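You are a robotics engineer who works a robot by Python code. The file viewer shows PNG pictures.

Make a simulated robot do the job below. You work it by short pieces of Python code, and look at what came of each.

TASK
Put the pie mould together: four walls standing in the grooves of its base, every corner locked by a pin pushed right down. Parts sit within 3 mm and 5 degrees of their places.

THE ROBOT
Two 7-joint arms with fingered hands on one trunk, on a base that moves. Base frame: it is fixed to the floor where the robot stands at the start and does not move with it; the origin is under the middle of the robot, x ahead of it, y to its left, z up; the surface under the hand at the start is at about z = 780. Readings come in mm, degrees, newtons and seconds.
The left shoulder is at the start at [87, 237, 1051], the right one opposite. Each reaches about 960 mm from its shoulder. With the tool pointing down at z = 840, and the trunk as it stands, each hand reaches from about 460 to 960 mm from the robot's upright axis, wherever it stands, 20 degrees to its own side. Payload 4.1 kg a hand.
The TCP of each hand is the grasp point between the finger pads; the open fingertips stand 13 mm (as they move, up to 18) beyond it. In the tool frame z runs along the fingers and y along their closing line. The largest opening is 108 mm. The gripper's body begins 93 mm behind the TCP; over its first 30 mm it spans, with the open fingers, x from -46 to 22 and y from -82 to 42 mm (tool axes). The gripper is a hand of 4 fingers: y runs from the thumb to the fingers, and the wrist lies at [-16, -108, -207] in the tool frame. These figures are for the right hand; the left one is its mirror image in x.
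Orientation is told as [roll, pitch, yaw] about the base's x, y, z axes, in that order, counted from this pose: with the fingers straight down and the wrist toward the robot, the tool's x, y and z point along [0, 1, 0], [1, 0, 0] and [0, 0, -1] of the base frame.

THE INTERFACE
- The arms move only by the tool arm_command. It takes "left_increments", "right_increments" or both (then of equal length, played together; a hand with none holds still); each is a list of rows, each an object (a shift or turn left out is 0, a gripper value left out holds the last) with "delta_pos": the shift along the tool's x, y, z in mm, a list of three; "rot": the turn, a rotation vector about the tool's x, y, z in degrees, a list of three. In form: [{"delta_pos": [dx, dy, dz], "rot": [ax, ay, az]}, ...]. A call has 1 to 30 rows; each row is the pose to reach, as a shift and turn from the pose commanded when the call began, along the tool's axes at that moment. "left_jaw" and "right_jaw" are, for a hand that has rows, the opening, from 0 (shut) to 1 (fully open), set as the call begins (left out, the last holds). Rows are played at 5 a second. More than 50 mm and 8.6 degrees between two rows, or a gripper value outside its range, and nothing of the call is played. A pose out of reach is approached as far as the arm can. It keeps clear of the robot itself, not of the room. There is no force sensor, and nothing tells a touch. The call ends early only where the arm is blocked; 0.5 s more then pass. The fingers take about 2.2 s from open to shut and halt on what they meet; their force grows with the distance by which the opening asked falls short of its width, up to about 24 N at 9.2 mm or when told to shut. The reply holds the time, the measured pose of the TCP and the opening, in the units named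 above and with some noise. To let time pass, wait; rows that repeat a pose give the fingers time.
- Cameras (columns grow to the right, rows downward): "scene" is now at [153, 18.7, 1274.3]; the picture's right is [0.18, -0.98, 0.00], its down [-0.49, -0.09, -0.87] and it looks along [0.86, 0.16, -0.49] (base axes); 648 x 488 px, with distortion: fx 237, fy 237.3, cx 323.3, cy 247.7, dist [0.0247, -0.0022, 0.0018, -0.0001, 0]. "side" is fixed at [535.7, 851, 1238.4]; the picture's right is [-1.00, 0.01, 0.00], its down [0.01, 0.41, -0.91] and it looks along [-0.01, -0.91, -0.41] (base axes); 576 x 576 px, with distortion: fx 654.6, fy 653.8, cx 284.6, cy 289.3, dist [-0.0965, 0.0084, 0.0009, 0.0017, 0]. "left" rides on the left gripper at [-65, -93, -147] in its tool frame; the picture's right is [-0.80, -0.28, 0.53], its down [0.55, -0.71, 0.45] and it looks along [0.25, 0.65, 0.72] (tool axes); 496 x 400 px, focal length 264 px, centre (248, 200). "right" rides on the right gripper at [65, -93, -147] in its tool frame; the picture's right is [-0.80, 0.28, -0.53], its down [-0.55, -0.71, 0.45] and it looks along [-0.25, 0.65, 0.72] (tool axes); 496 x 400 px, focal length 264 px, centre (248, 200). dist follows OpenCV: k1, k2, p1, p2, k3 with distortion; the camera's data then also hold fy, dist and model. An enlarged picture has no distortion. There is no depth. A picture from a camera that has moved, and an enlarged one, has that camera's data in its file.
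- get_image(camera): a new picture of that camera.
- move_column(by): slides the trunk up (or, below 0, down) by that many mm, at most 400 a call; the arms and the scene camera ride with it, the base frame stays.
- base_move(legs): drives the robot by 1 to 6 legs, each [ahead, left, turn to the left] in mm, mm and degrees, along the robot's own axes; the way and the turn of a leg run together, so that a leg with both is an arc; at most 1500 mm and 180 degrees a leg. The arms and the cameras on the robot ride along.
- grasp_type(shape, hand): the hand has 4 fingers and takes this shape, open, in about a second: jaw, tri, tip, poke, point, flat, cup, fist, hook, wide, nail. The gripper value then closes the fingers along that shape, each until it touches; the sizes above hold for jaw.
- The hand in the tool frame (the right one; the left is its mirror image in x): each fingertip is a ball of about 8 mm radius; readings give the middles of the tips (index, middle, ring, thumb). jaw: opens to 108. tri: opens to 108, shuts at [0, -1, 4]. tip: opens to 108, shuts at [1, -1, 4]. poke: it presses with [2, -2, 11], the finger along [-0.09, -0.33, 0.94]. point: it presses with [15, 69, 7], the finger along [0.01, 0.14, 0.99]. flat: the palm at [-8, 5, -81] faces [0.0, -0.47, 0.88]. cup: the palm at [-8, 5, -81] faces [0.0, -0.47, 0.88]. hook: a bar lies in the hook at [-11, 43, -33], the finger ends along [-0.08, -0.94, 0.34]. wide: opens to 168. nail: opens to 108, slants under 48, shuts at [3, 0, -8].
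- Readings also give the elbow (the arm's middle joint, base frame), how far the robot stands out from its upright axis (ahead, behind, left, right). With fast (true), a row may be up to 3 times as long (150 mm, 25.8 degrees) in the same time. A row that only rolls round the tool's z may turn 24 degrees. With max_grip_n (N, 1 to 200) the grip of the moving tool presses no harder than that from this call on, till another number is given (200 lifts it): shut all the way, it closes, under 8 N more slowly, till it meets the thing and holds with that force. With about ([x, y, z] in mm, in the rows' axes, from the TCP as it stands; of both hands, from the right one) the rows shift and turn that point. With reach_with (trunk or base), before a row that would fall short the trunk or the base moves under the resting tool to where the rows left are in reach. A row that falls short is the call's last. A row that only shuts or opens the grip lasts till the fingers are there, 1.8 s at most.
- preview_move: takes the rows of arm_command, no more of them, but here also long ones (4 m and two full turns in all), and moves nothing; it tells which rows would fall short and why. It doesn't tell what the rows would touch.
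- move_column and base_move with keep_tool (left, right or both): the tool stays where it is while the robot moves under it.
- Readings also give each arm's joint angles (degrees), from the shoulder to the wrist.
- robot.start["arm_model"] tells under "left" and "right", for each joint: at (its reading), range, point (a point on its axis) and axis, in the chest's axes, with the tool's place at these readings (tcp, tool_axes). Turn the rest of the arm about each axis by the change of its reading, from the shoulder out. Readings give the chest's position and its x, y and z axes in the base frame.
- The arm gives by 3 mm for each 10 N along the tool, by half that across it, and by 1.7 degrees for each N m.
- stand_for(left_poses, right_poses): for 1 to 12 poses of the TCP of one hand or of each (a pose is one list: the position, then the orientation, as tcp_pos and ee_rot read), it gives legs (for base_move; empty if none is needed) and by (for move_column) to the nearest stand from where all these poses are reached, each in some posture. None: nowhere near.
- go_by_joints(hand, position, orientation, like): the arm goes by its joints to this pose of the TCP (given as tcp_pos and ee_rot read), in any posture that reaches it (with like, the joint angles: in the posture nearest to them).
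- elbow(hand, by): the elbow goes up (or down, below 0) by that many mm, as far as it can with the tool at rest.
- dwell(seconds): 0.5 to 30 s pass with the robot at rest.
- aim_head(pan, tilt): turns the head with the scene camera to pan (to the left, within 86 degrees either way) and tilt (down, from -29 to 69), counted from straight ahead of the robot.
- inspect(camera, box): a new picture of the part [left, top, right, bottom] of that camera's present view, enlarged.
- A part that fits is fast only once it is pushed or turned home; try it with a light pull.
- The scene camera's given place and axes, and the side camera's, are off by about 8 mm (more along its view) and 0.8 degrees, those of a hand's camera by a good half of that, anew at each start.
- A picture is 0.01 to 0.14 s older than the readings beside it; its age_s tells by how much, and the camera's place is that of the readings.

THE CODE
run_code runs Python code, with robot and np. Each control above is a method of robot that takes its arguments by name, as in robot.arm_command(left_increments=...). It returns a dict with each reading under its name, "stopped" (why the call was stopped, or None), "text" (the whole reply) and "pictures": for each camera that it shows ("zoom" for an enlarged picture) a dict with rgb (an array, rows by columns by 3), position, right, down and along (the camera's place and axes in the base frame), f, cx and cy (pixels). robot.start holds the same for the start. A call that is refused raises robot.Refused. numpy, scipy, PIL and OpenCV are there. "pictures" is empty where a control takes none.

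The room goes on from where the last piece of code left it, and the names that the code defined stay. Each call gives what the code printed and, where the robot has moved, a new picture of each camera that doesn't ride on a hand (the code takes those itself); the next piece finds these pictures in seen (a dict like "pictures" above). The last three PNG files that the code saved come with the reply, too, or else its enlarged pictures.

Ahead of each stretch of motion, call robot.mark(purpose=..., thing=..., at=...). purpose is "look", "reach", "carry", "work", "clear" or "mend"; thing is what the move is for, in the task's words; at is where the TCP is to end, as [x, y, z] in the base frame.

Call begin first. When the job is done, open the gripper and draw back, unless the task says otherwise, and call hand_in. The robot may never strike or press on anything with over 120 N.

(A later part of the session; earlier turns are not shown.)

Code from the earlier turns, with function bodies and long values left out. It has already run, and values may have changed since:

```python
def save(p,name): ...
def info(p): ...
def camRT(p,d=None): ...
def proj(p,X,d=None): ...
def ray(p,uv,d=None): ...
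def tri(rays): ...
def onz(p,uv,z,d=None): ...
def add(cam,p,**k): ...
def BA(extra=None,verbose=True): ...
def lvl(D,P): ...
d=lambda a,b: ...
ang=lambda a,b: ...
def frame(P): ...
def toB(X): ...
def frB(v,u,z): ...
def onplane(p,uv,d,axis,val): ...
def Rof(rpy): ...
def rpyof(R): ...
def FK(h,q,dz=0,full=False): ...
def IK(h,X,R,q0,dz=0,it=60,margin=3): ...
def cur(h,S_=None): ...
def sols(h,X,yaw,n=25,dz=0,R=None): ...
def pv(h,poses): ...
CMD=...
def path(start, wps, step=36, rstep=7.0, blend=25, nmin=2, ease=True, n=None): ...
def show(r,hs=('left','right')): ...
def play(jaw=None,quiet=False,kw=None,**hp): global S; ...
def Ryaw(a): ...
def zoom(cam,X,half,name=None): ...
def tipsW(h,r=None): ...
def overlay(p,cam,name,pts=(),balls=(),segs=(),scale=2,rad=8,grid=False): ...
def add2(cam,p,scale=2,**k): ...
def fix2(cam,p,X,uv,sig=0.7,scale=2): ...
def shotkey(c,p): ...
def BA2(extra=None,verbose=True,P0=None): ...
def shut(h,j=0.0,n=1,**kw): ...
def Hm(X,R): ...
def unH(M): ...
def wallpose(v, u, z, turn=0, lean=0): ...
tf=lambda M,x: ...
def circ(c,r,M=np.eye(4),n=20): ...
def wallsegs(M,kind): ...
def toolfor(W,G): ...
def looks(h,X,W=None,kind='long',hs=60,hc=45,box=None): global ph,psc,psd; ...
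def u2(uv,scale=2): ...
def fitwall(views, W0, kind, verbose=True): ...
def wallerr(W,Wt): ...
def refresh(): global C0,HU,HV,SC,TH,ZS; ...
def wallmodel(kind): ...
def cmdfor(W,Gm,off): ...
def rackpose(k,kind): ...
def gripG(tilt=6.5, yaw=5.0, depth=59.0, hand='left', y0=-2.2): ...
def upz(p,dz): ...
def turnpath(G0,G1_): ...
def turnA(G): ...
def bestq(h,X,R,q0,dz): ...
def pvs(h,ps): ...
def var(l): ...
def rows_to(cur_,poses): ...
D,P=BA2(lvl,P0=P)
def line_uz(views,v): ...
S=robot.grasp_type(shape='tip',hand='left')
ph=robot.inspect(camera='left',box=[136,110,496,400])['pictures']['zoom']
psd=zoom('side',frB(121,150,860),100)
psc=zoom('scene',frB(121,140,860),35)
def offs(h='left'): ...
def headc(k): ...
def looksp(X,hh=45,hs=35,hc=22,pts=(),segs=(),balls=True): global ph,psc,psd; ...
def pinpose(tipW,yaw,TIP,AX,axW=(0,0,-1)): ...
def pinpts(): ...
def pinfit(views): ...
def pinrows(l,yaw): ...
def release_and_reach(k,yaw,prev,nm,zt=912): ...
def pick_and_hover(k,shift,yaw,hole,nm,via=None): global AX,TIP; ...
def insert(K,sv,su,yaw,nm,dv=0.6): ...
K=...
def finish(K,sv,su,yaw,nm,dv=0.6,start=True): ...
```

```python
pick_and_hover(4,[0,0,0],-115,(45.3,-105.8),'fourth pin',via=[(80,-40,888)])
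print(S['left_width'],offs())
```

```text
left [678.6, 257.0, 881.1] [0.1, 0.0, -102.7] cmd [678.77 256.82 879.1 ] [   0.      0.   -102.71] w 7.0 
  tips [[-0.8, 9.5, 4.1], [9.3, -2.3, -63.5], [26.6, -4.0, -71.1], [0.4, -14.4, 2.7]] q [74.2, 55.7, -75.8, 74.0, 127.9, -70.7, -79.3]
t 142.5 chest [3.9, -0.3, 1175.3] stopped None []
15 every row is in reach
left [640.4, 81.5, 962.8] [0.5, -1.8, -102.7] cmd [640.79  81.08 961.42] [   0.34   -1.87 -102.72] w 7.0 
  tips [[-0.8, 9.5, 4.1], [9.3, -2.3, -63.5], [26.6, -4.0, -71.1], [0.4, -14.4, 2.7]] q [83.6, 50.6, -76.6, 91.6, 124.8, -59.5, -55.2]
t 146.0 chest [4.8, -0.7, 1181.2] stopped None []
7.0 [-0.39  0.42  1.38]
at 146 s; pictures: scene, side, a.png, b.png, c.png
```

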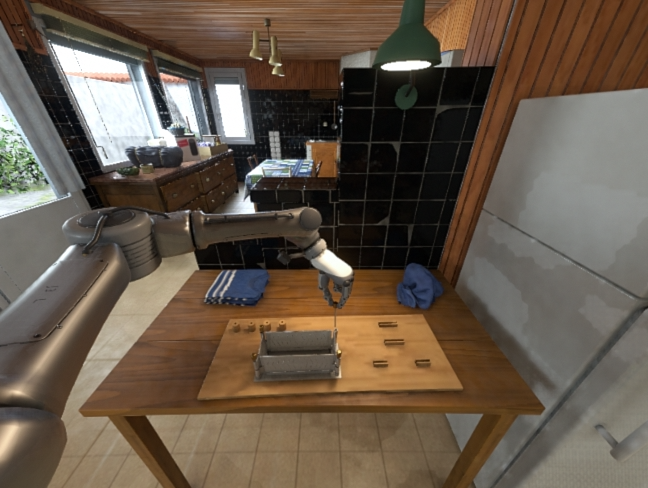

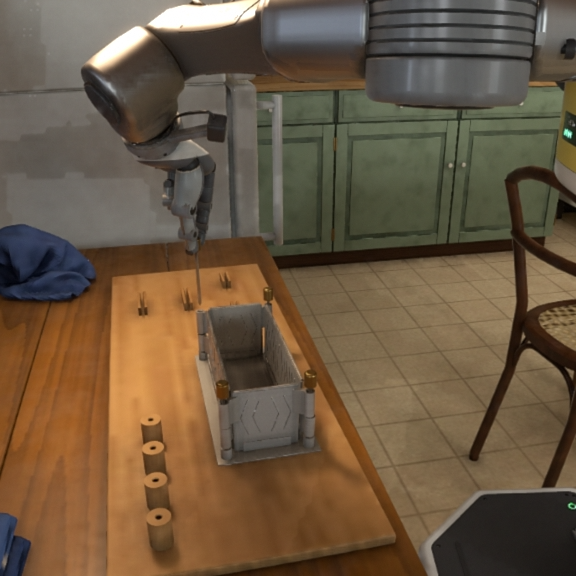

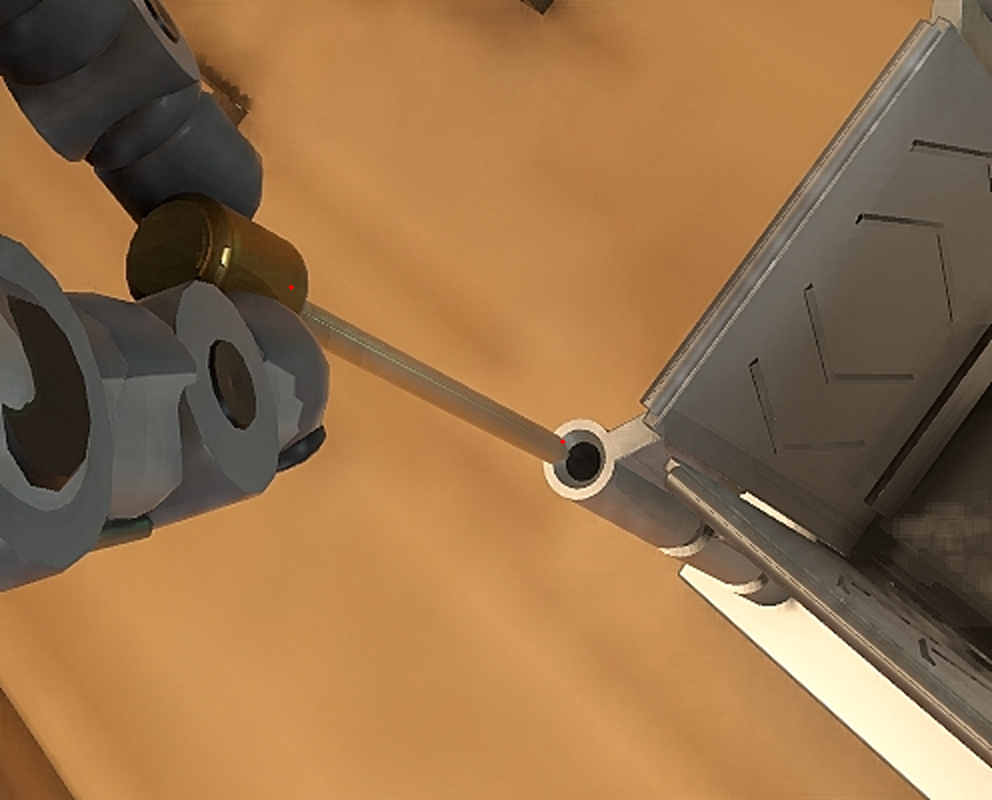

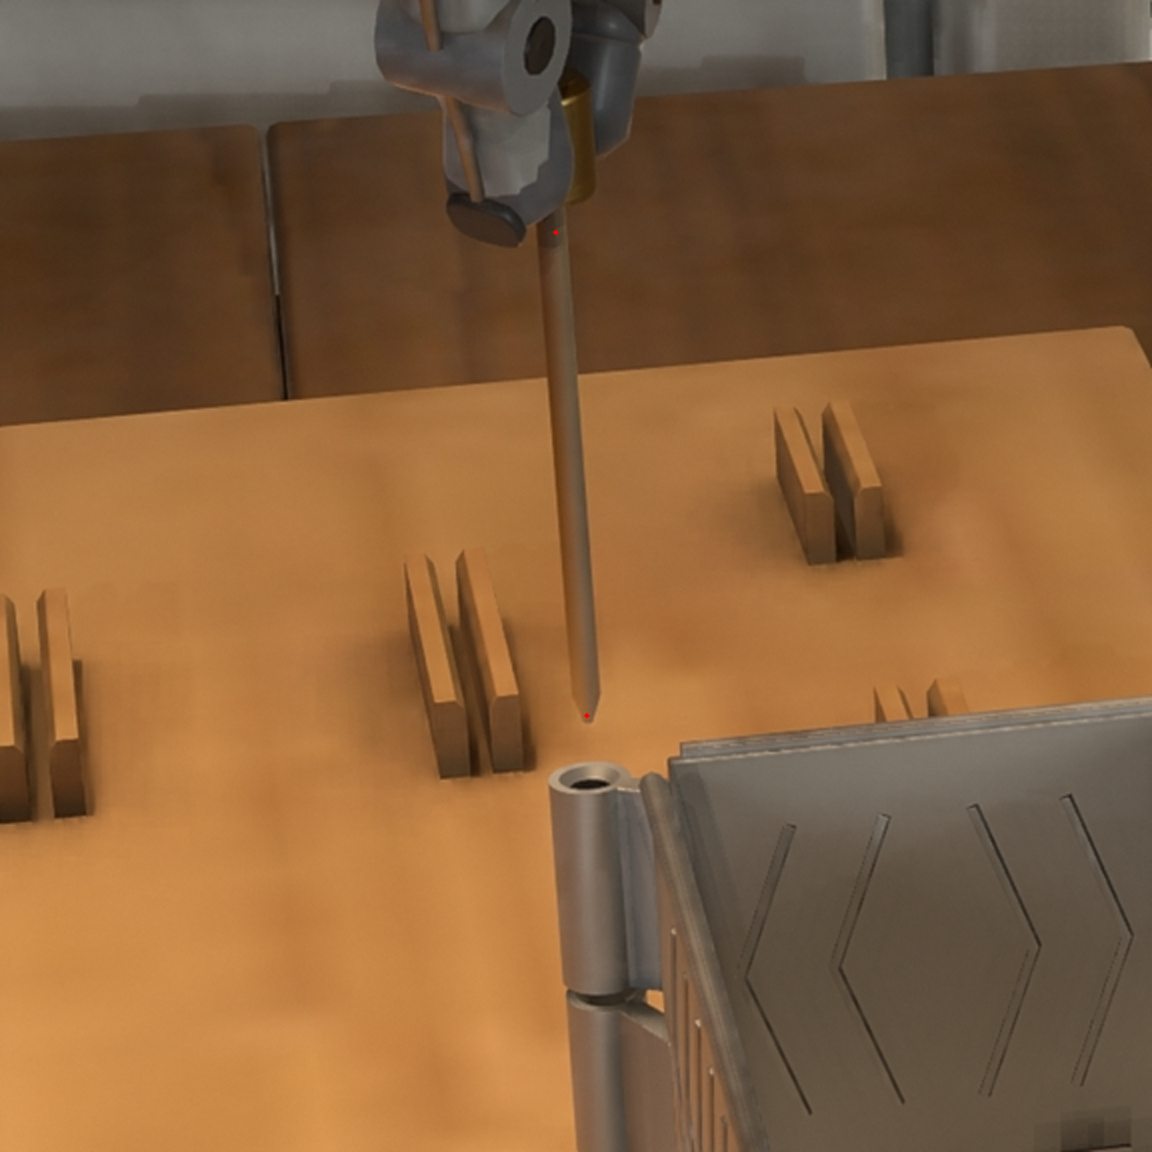

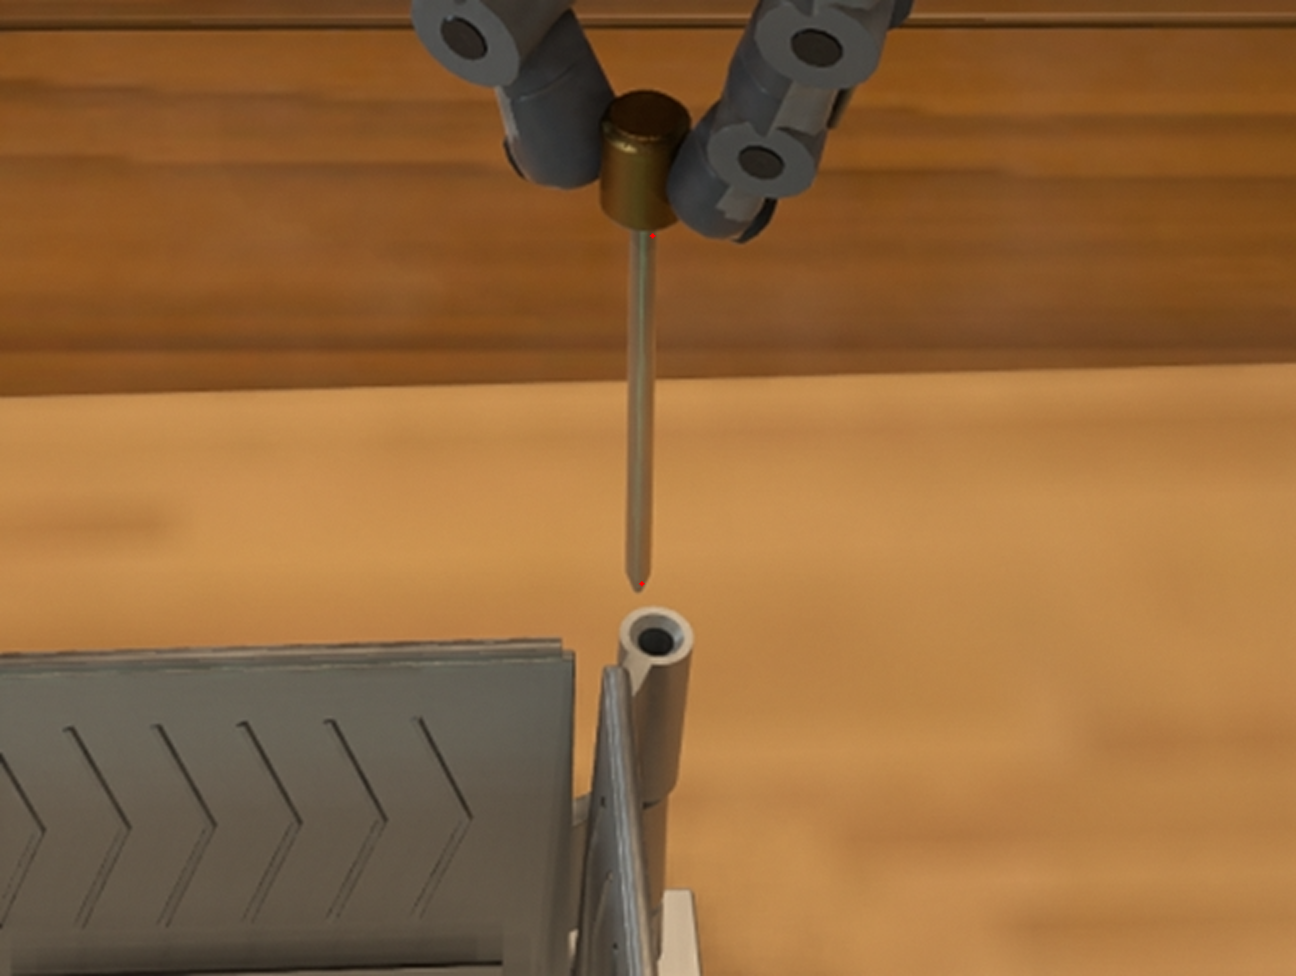

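```python
K,T,a=pinfit([('side',psd,(588,722),(552,240),(590,776)),('scene',psc,(638,591),(643,240),(656,636)),('left',ph,(568,458),(315,325),(578,460))])
```

```text
hole [  45.76 -108.15  864.14] [0.82 0.69 1.19] tip [  45.71 -104.98  873.72] [0.78 0.64 1.11] axis(v,u) deg [-0.56 -0.61] res [-0.03 -0.01  0.04]
at 146 s; pictures: none, as the robot has not moved
```

```python
X,R=CMD['left']; TIP=R.T@(T-X); AX=R.T@a
k=toB(K)
robot.mark(purpose='carry',thing='fourth pin',at=list(pinrows([(45.1,-105.1,821)],-115)[0][0]))
play(left=pinrows([(k[0],k[1]+d,z) for d,z in ((-0.2,871.5),(-0.3,869),(-0.1,866),(0,862),(0,857))],-115))
print(offs())
looksp(frB(45.3,-106,885),hh=60,hs=60,hc=25,pts=pinpts(),balls=False)
```

```text
left [640.5, 76.0, 944.8] [0.6, -1.0, -102.8] cmd [640.87  76.91 944.67] [   0.59   -1.09 -102.72] w 7.3 
  tips [[-0.8, 9.5, 4.1], [9.3, -2.3, -63.5], [26.6, -4.0, -71.1], [0.4, -14.4, 2.7]] q [83.0, 49.5, -78.3, 91.7, 123.4, -57.5, -55.2]
t 147.5 chest [4.1, -2.0, 1182.9] stopped None []
[-0.37 -0.91  0.13]
at 148 s; pictures: scene, side, a.png, b.png, c.png
```

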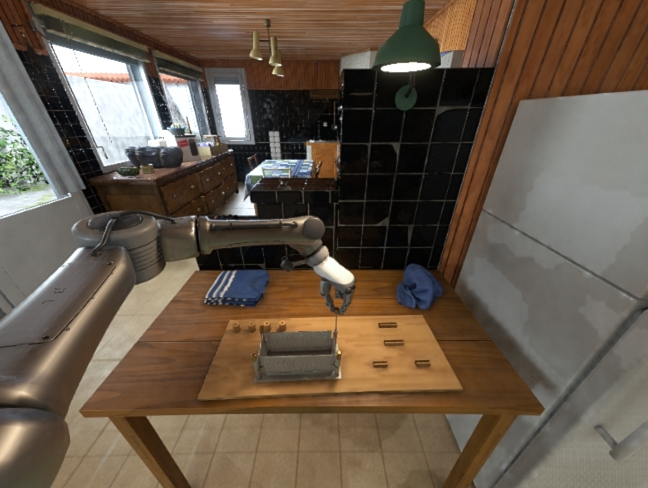

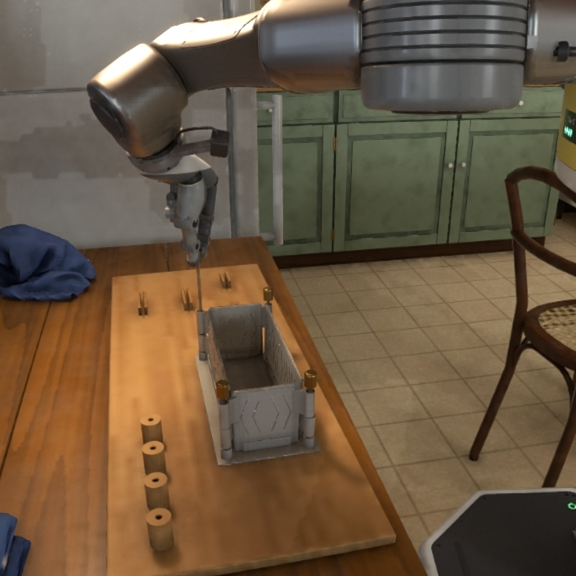

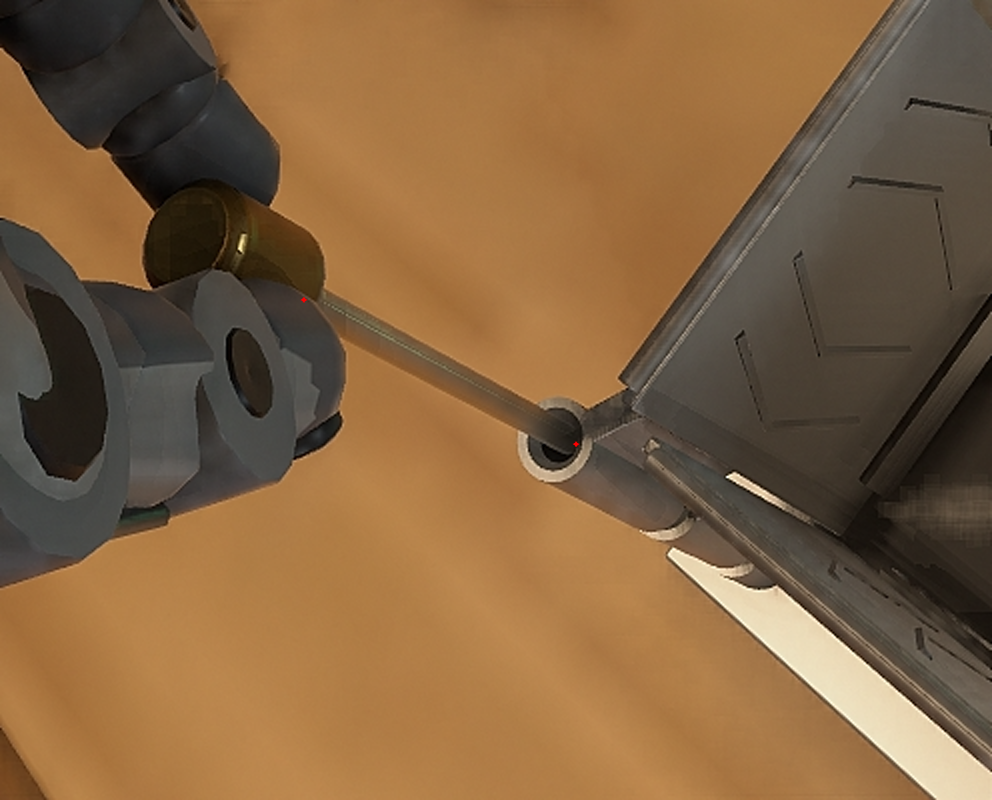

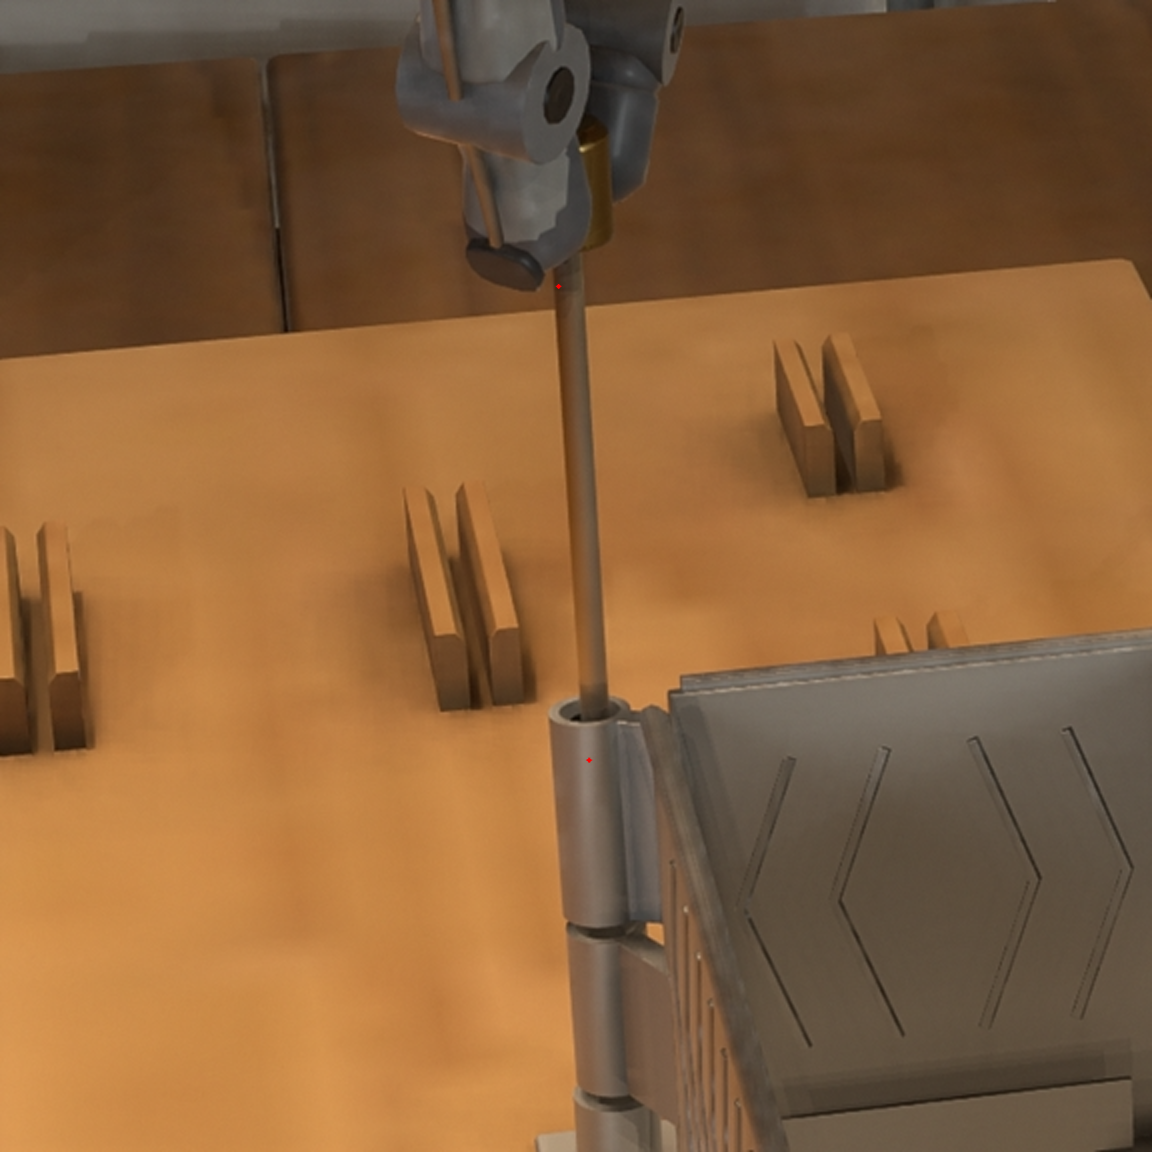

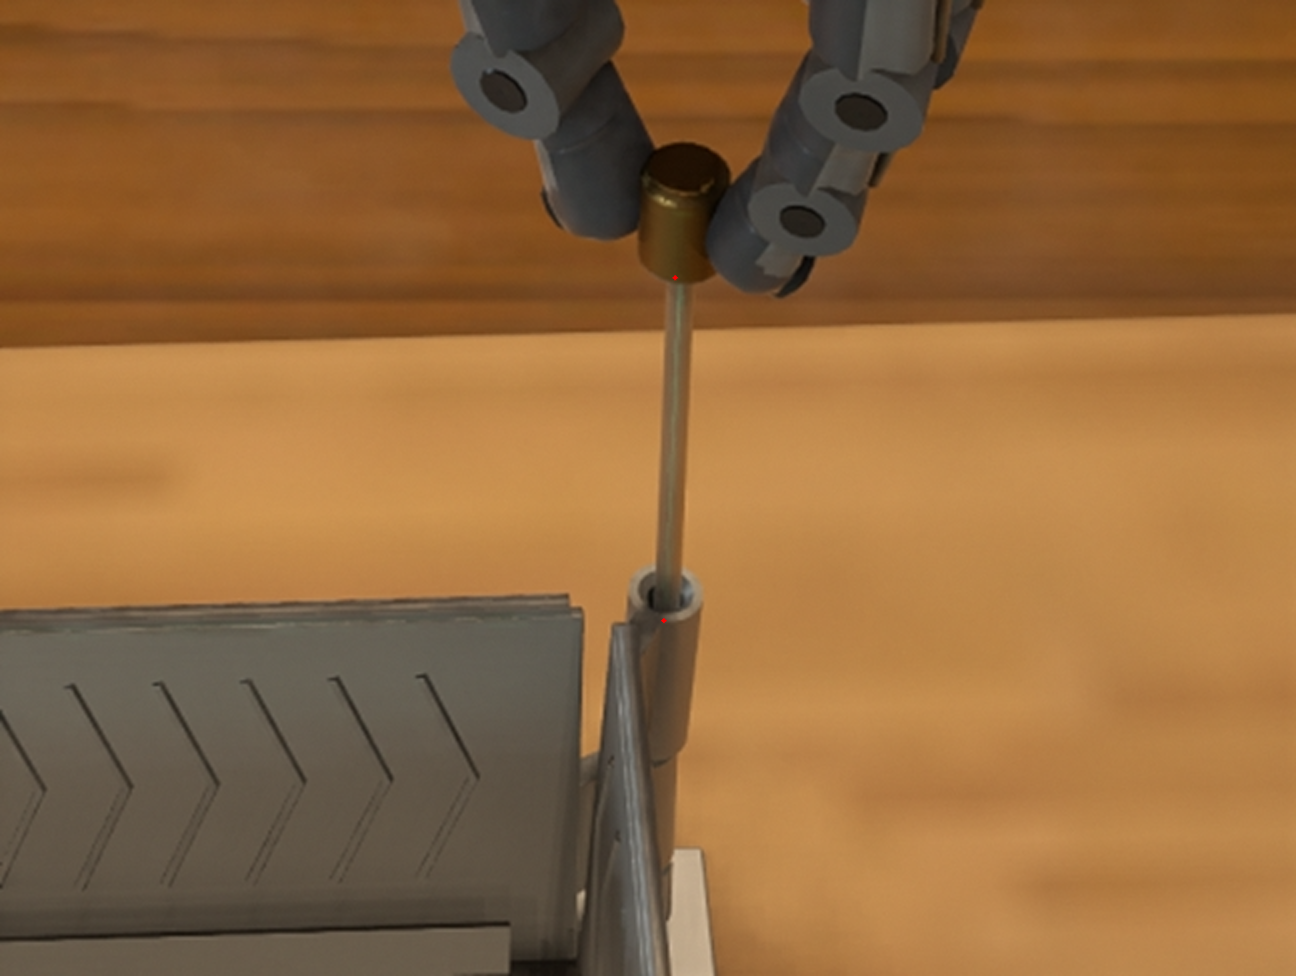

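```python
finish(K,1,-1,-115,'fourth pin')
```

```text
left [639.9, 79.2, 911.2] [0.7, -1.0, -102.8] cmd [640.19  79.88 908.67] [   0.59   -1.09 -102.72] w 8.0 
  tips [[-0.8, 9.5, 4.1], [9.3, -2.3, -63.5], [26.6, -4.0, -71.1], [0.4, -14.4, 2.7]] q [79.9, 48.5, -78.7, 91.2, 121.2, -55.9, -56.6]
t 149.2 chest [4.0, -2.1, 1182.9] stopped None []
lag [-0.29 -0.68  2.53]
left [638.5, 79.6, 881.2] [0.8, -1.1, -102.9] cmd [639.58  79.74 878.17] [   0.59   -1.09 -102.72] w 8.0 
  tips [[-0.8, 9.5, 4.1], [9.3, -2.3, -63.5], [26.6, -4.0, -71.1], [0.4, -14.4, 2.7]] q [78.5, 47.2, -80.5, 89.9, 120.8, -53.8, -58.4]
t 151.1 chest [3.3, -1.0, 1182.2] stopped None []
lag [-1.08 -0.14  3.03]
at 151 s; pictures: scene, side, a.png, b.png, c.png
```

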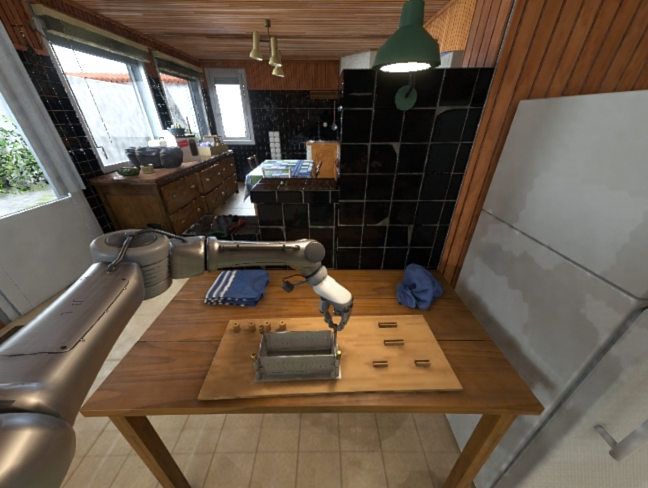

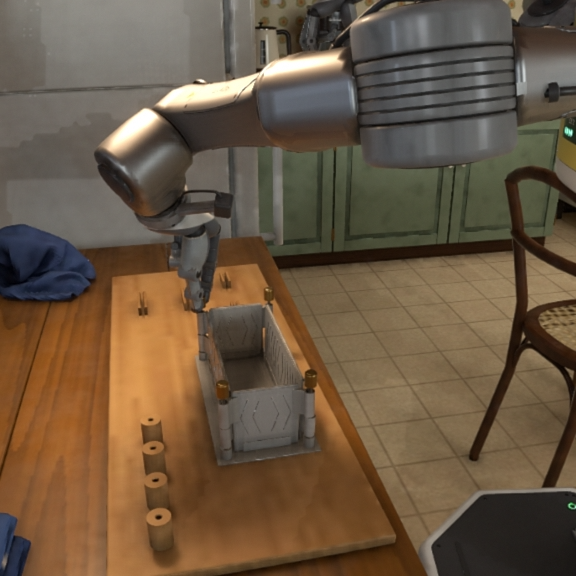

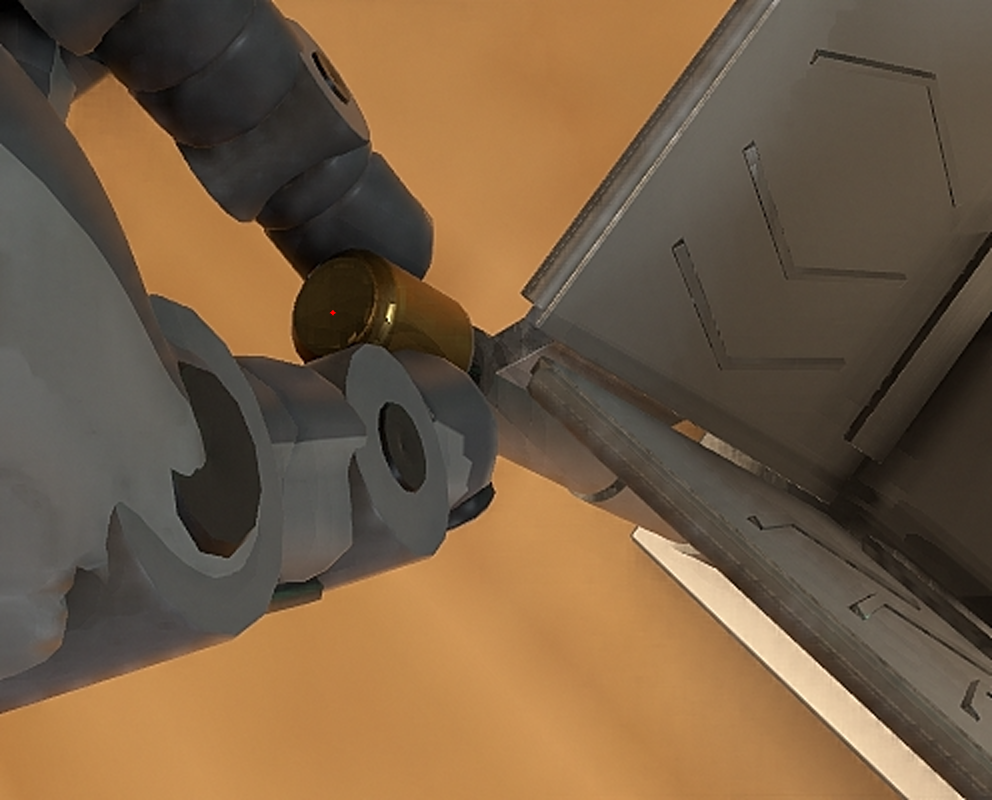

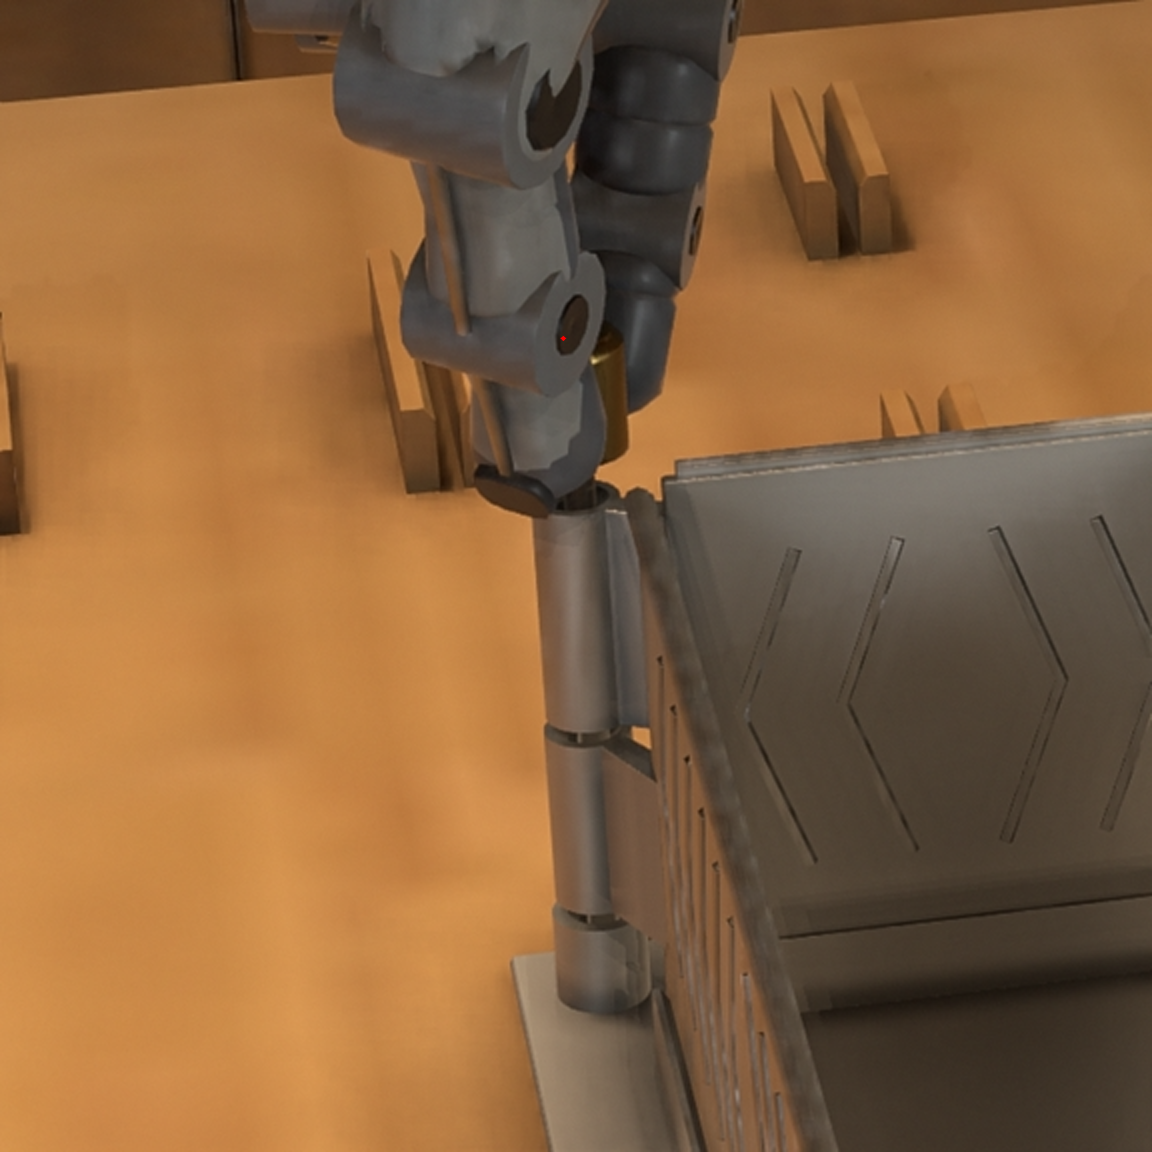

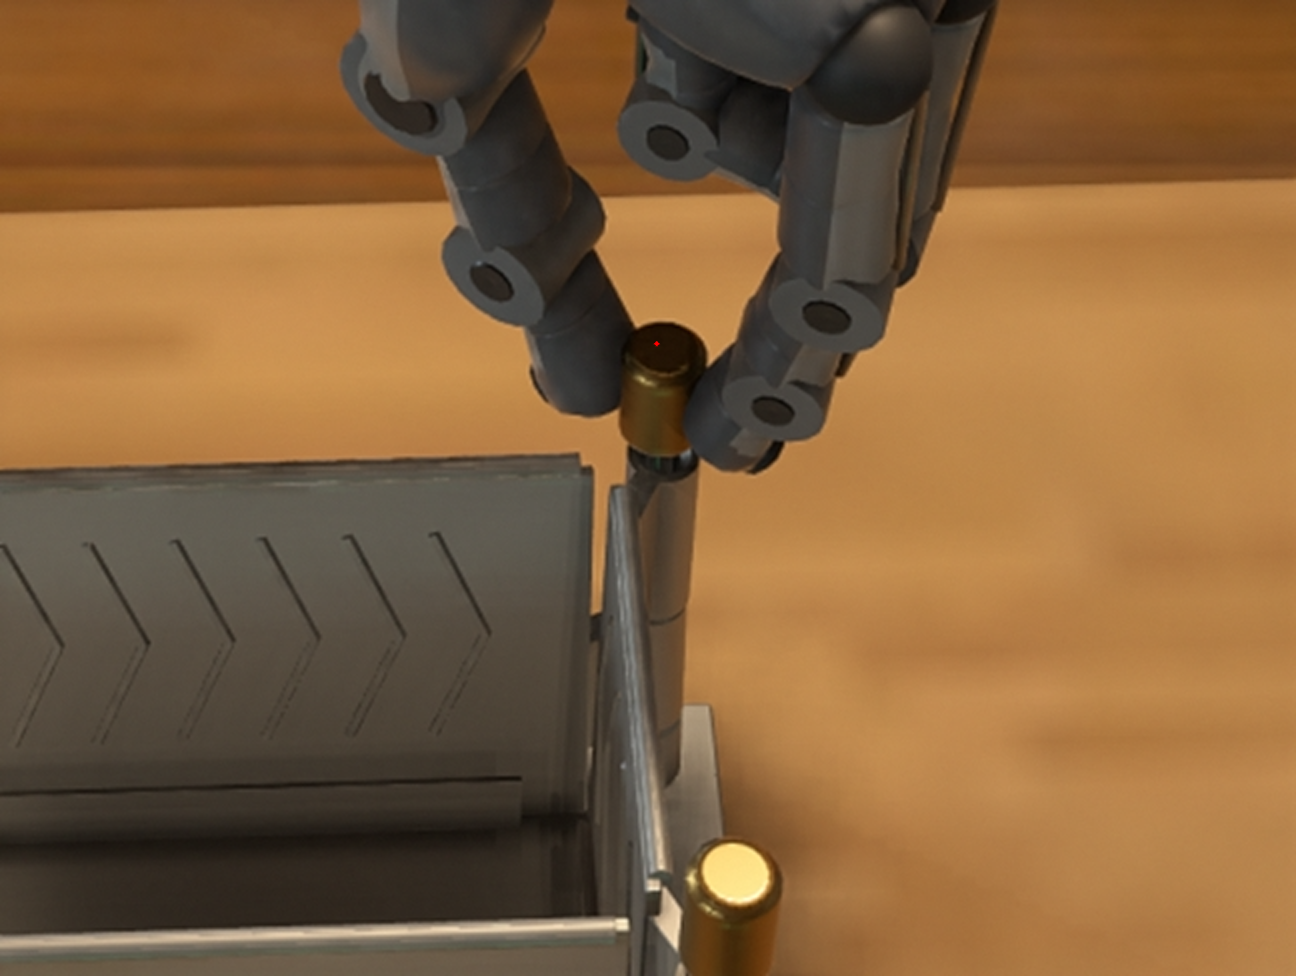

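```python
Hh,e=tri([ray(psc,u2((665,346)),D['scene']),ray(ph,u2((335,301)),D['left'])]); print(toB(Hh),e)
X,R=CMD['left']; print('tip if no slip',toB(np.array(S['left_tcp_pos'])+R@TIP))
Xn=np.array([frB(45.1,-105.1,887.1)])
print(offs())
```

```text
[  44.36 -106.2   886.9 ] [0.30487568544667226, 0.3048756854464982]
tip if no slip [  44.02 -105.02  793.53]
[-1.08 -0.14  3.03]
at 151 s; pictures: none, as the robot has not moved
```

```python
end=(np.array([540,380,1060.]),Ryaw(-70))
robot.mark(purpose='clear',thing='fourth pin',at=list(end[0]))
g=upz(CMD['left'],2.5)
ps=[upz(g,6),upz(g,16),upz(g,30)]
ps=ps+path(ps[-1],[upz(g,75),end],step=35,blend=25)
print(len(ps),pvs('left',[g]*3+ps))
```

```text
16 every row is in reach
at 151 s; pictures: scene, side
```

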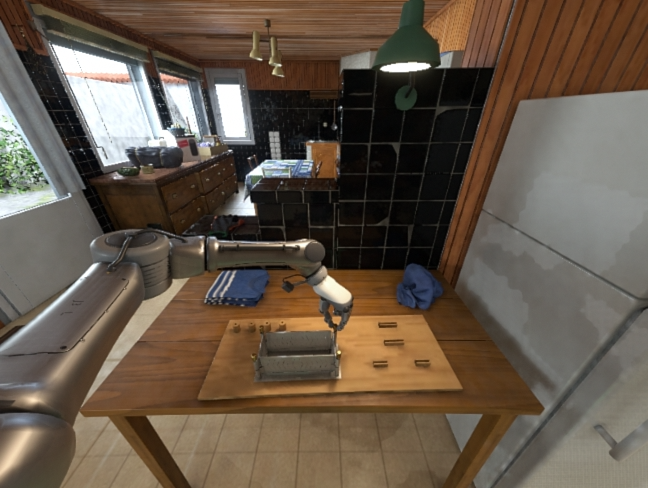

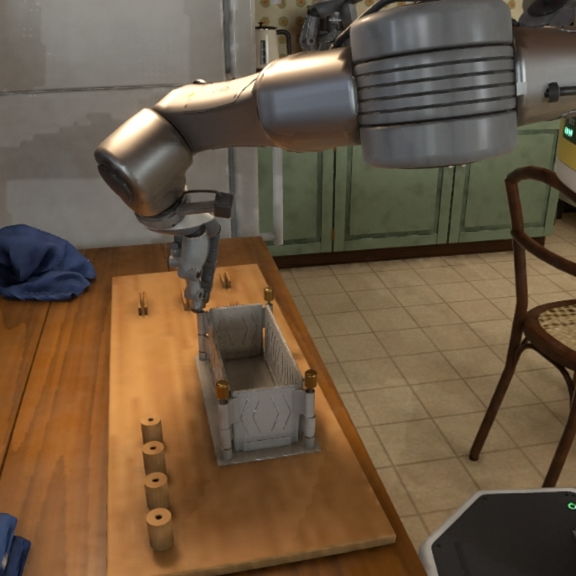

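```python
play(left=[g]*3+[upz(g,6),upz(g,18),upz(g,36)],jaw={'left':0.26})
ps=path(CMD['left'],[upz(g,80),end],step=35,blend=25)
play(left=ps,jaw={'left':1.0})
pa=zoom('side',frB(0,0,840),110,'a.png'); pb=zoom('scene',frB(0,0,840),55,'b.png')
```

```text
left [638.6, 78.3, 917.2] [0.7, -1.2, -102.9] cmd [639.58  79.74 916.67] [   0.59   -1.09 -102.72] w 28.4 
  tips [[-0.1, 21.5, 5.3], [9.1, -4.5, -52.3], [27.0, -7.6, -59.7], [0.3, -23.2, 2.5]] q [80.6, 48.9, -78.7, 91.4, 121.7, -56.2, -56.3]
t 152.8 chest [3.7, -0.8, 1182.0] stopped None []
left [538.0, 378.5, 1062.0] [0.2, -0.1, -58.0] cmd [ 540.  380. 1060.] [  0.     0.   -57.71] w 102.3 
  tips [[0.1, 61.1, 3.0], [9.4, -4.1, -51.4], [27.0, -7.6, -59.7], [6.3, -61.4, 2.4]] q [86.9, 100.2, -81.7, 118.2, 123.3, -51.0, -29.4]
t 156.5 chest [2.9, 0.7, 1177.6] stopped None []
at 157 s; pictures: scene, side, a.png, b.png
```

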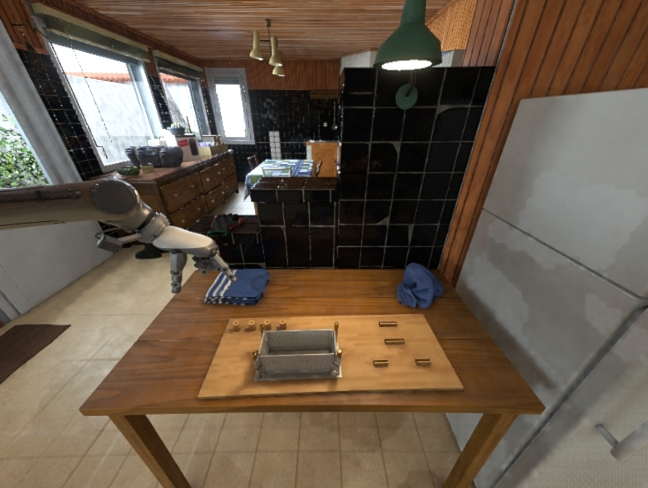

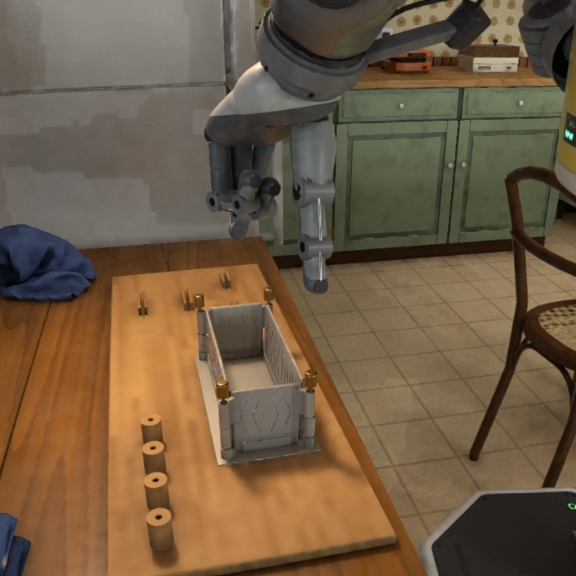

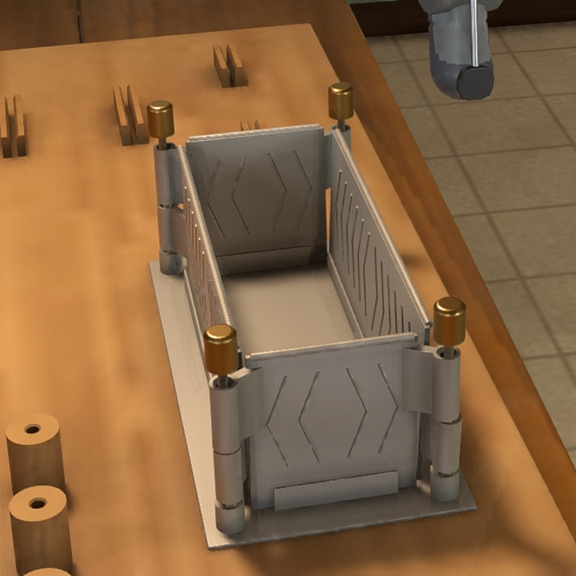

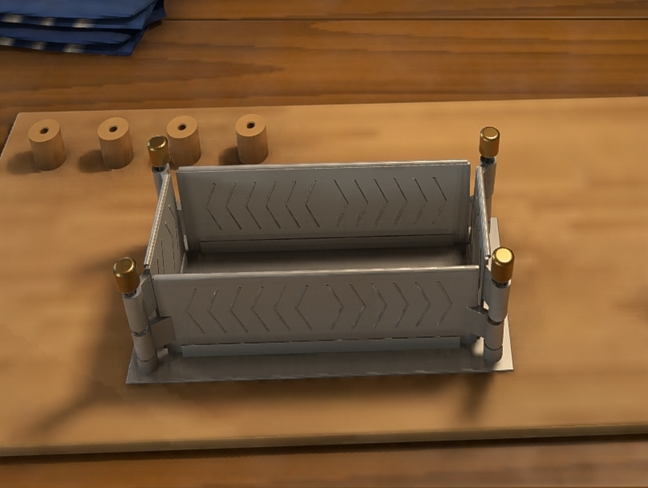

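```python
p1=zoom('side',frB(0,105,840),65); p2=zoom('side',frB(0,-105,840),60); p3=zoom('scene',frB(0,0,840),48)
heads=[frB(sv*HV,su*HU,887.1) for sv in (1,-1) for su in (1,-1)]
floor=[frB(sv*HV,su*HU,794) for sv in (1,-1) for su in (1,-1)]
overlay(p1,'side','a.png',heads+floor,(),(),scale=2); overlay(p2,'side','b.png',heads+floor,(),(),scale=2); overlay(p3,'scene','c.png',heads+floor,(),())
```

```text
at 157 s; pictures: a.png, b.png, c.png
```

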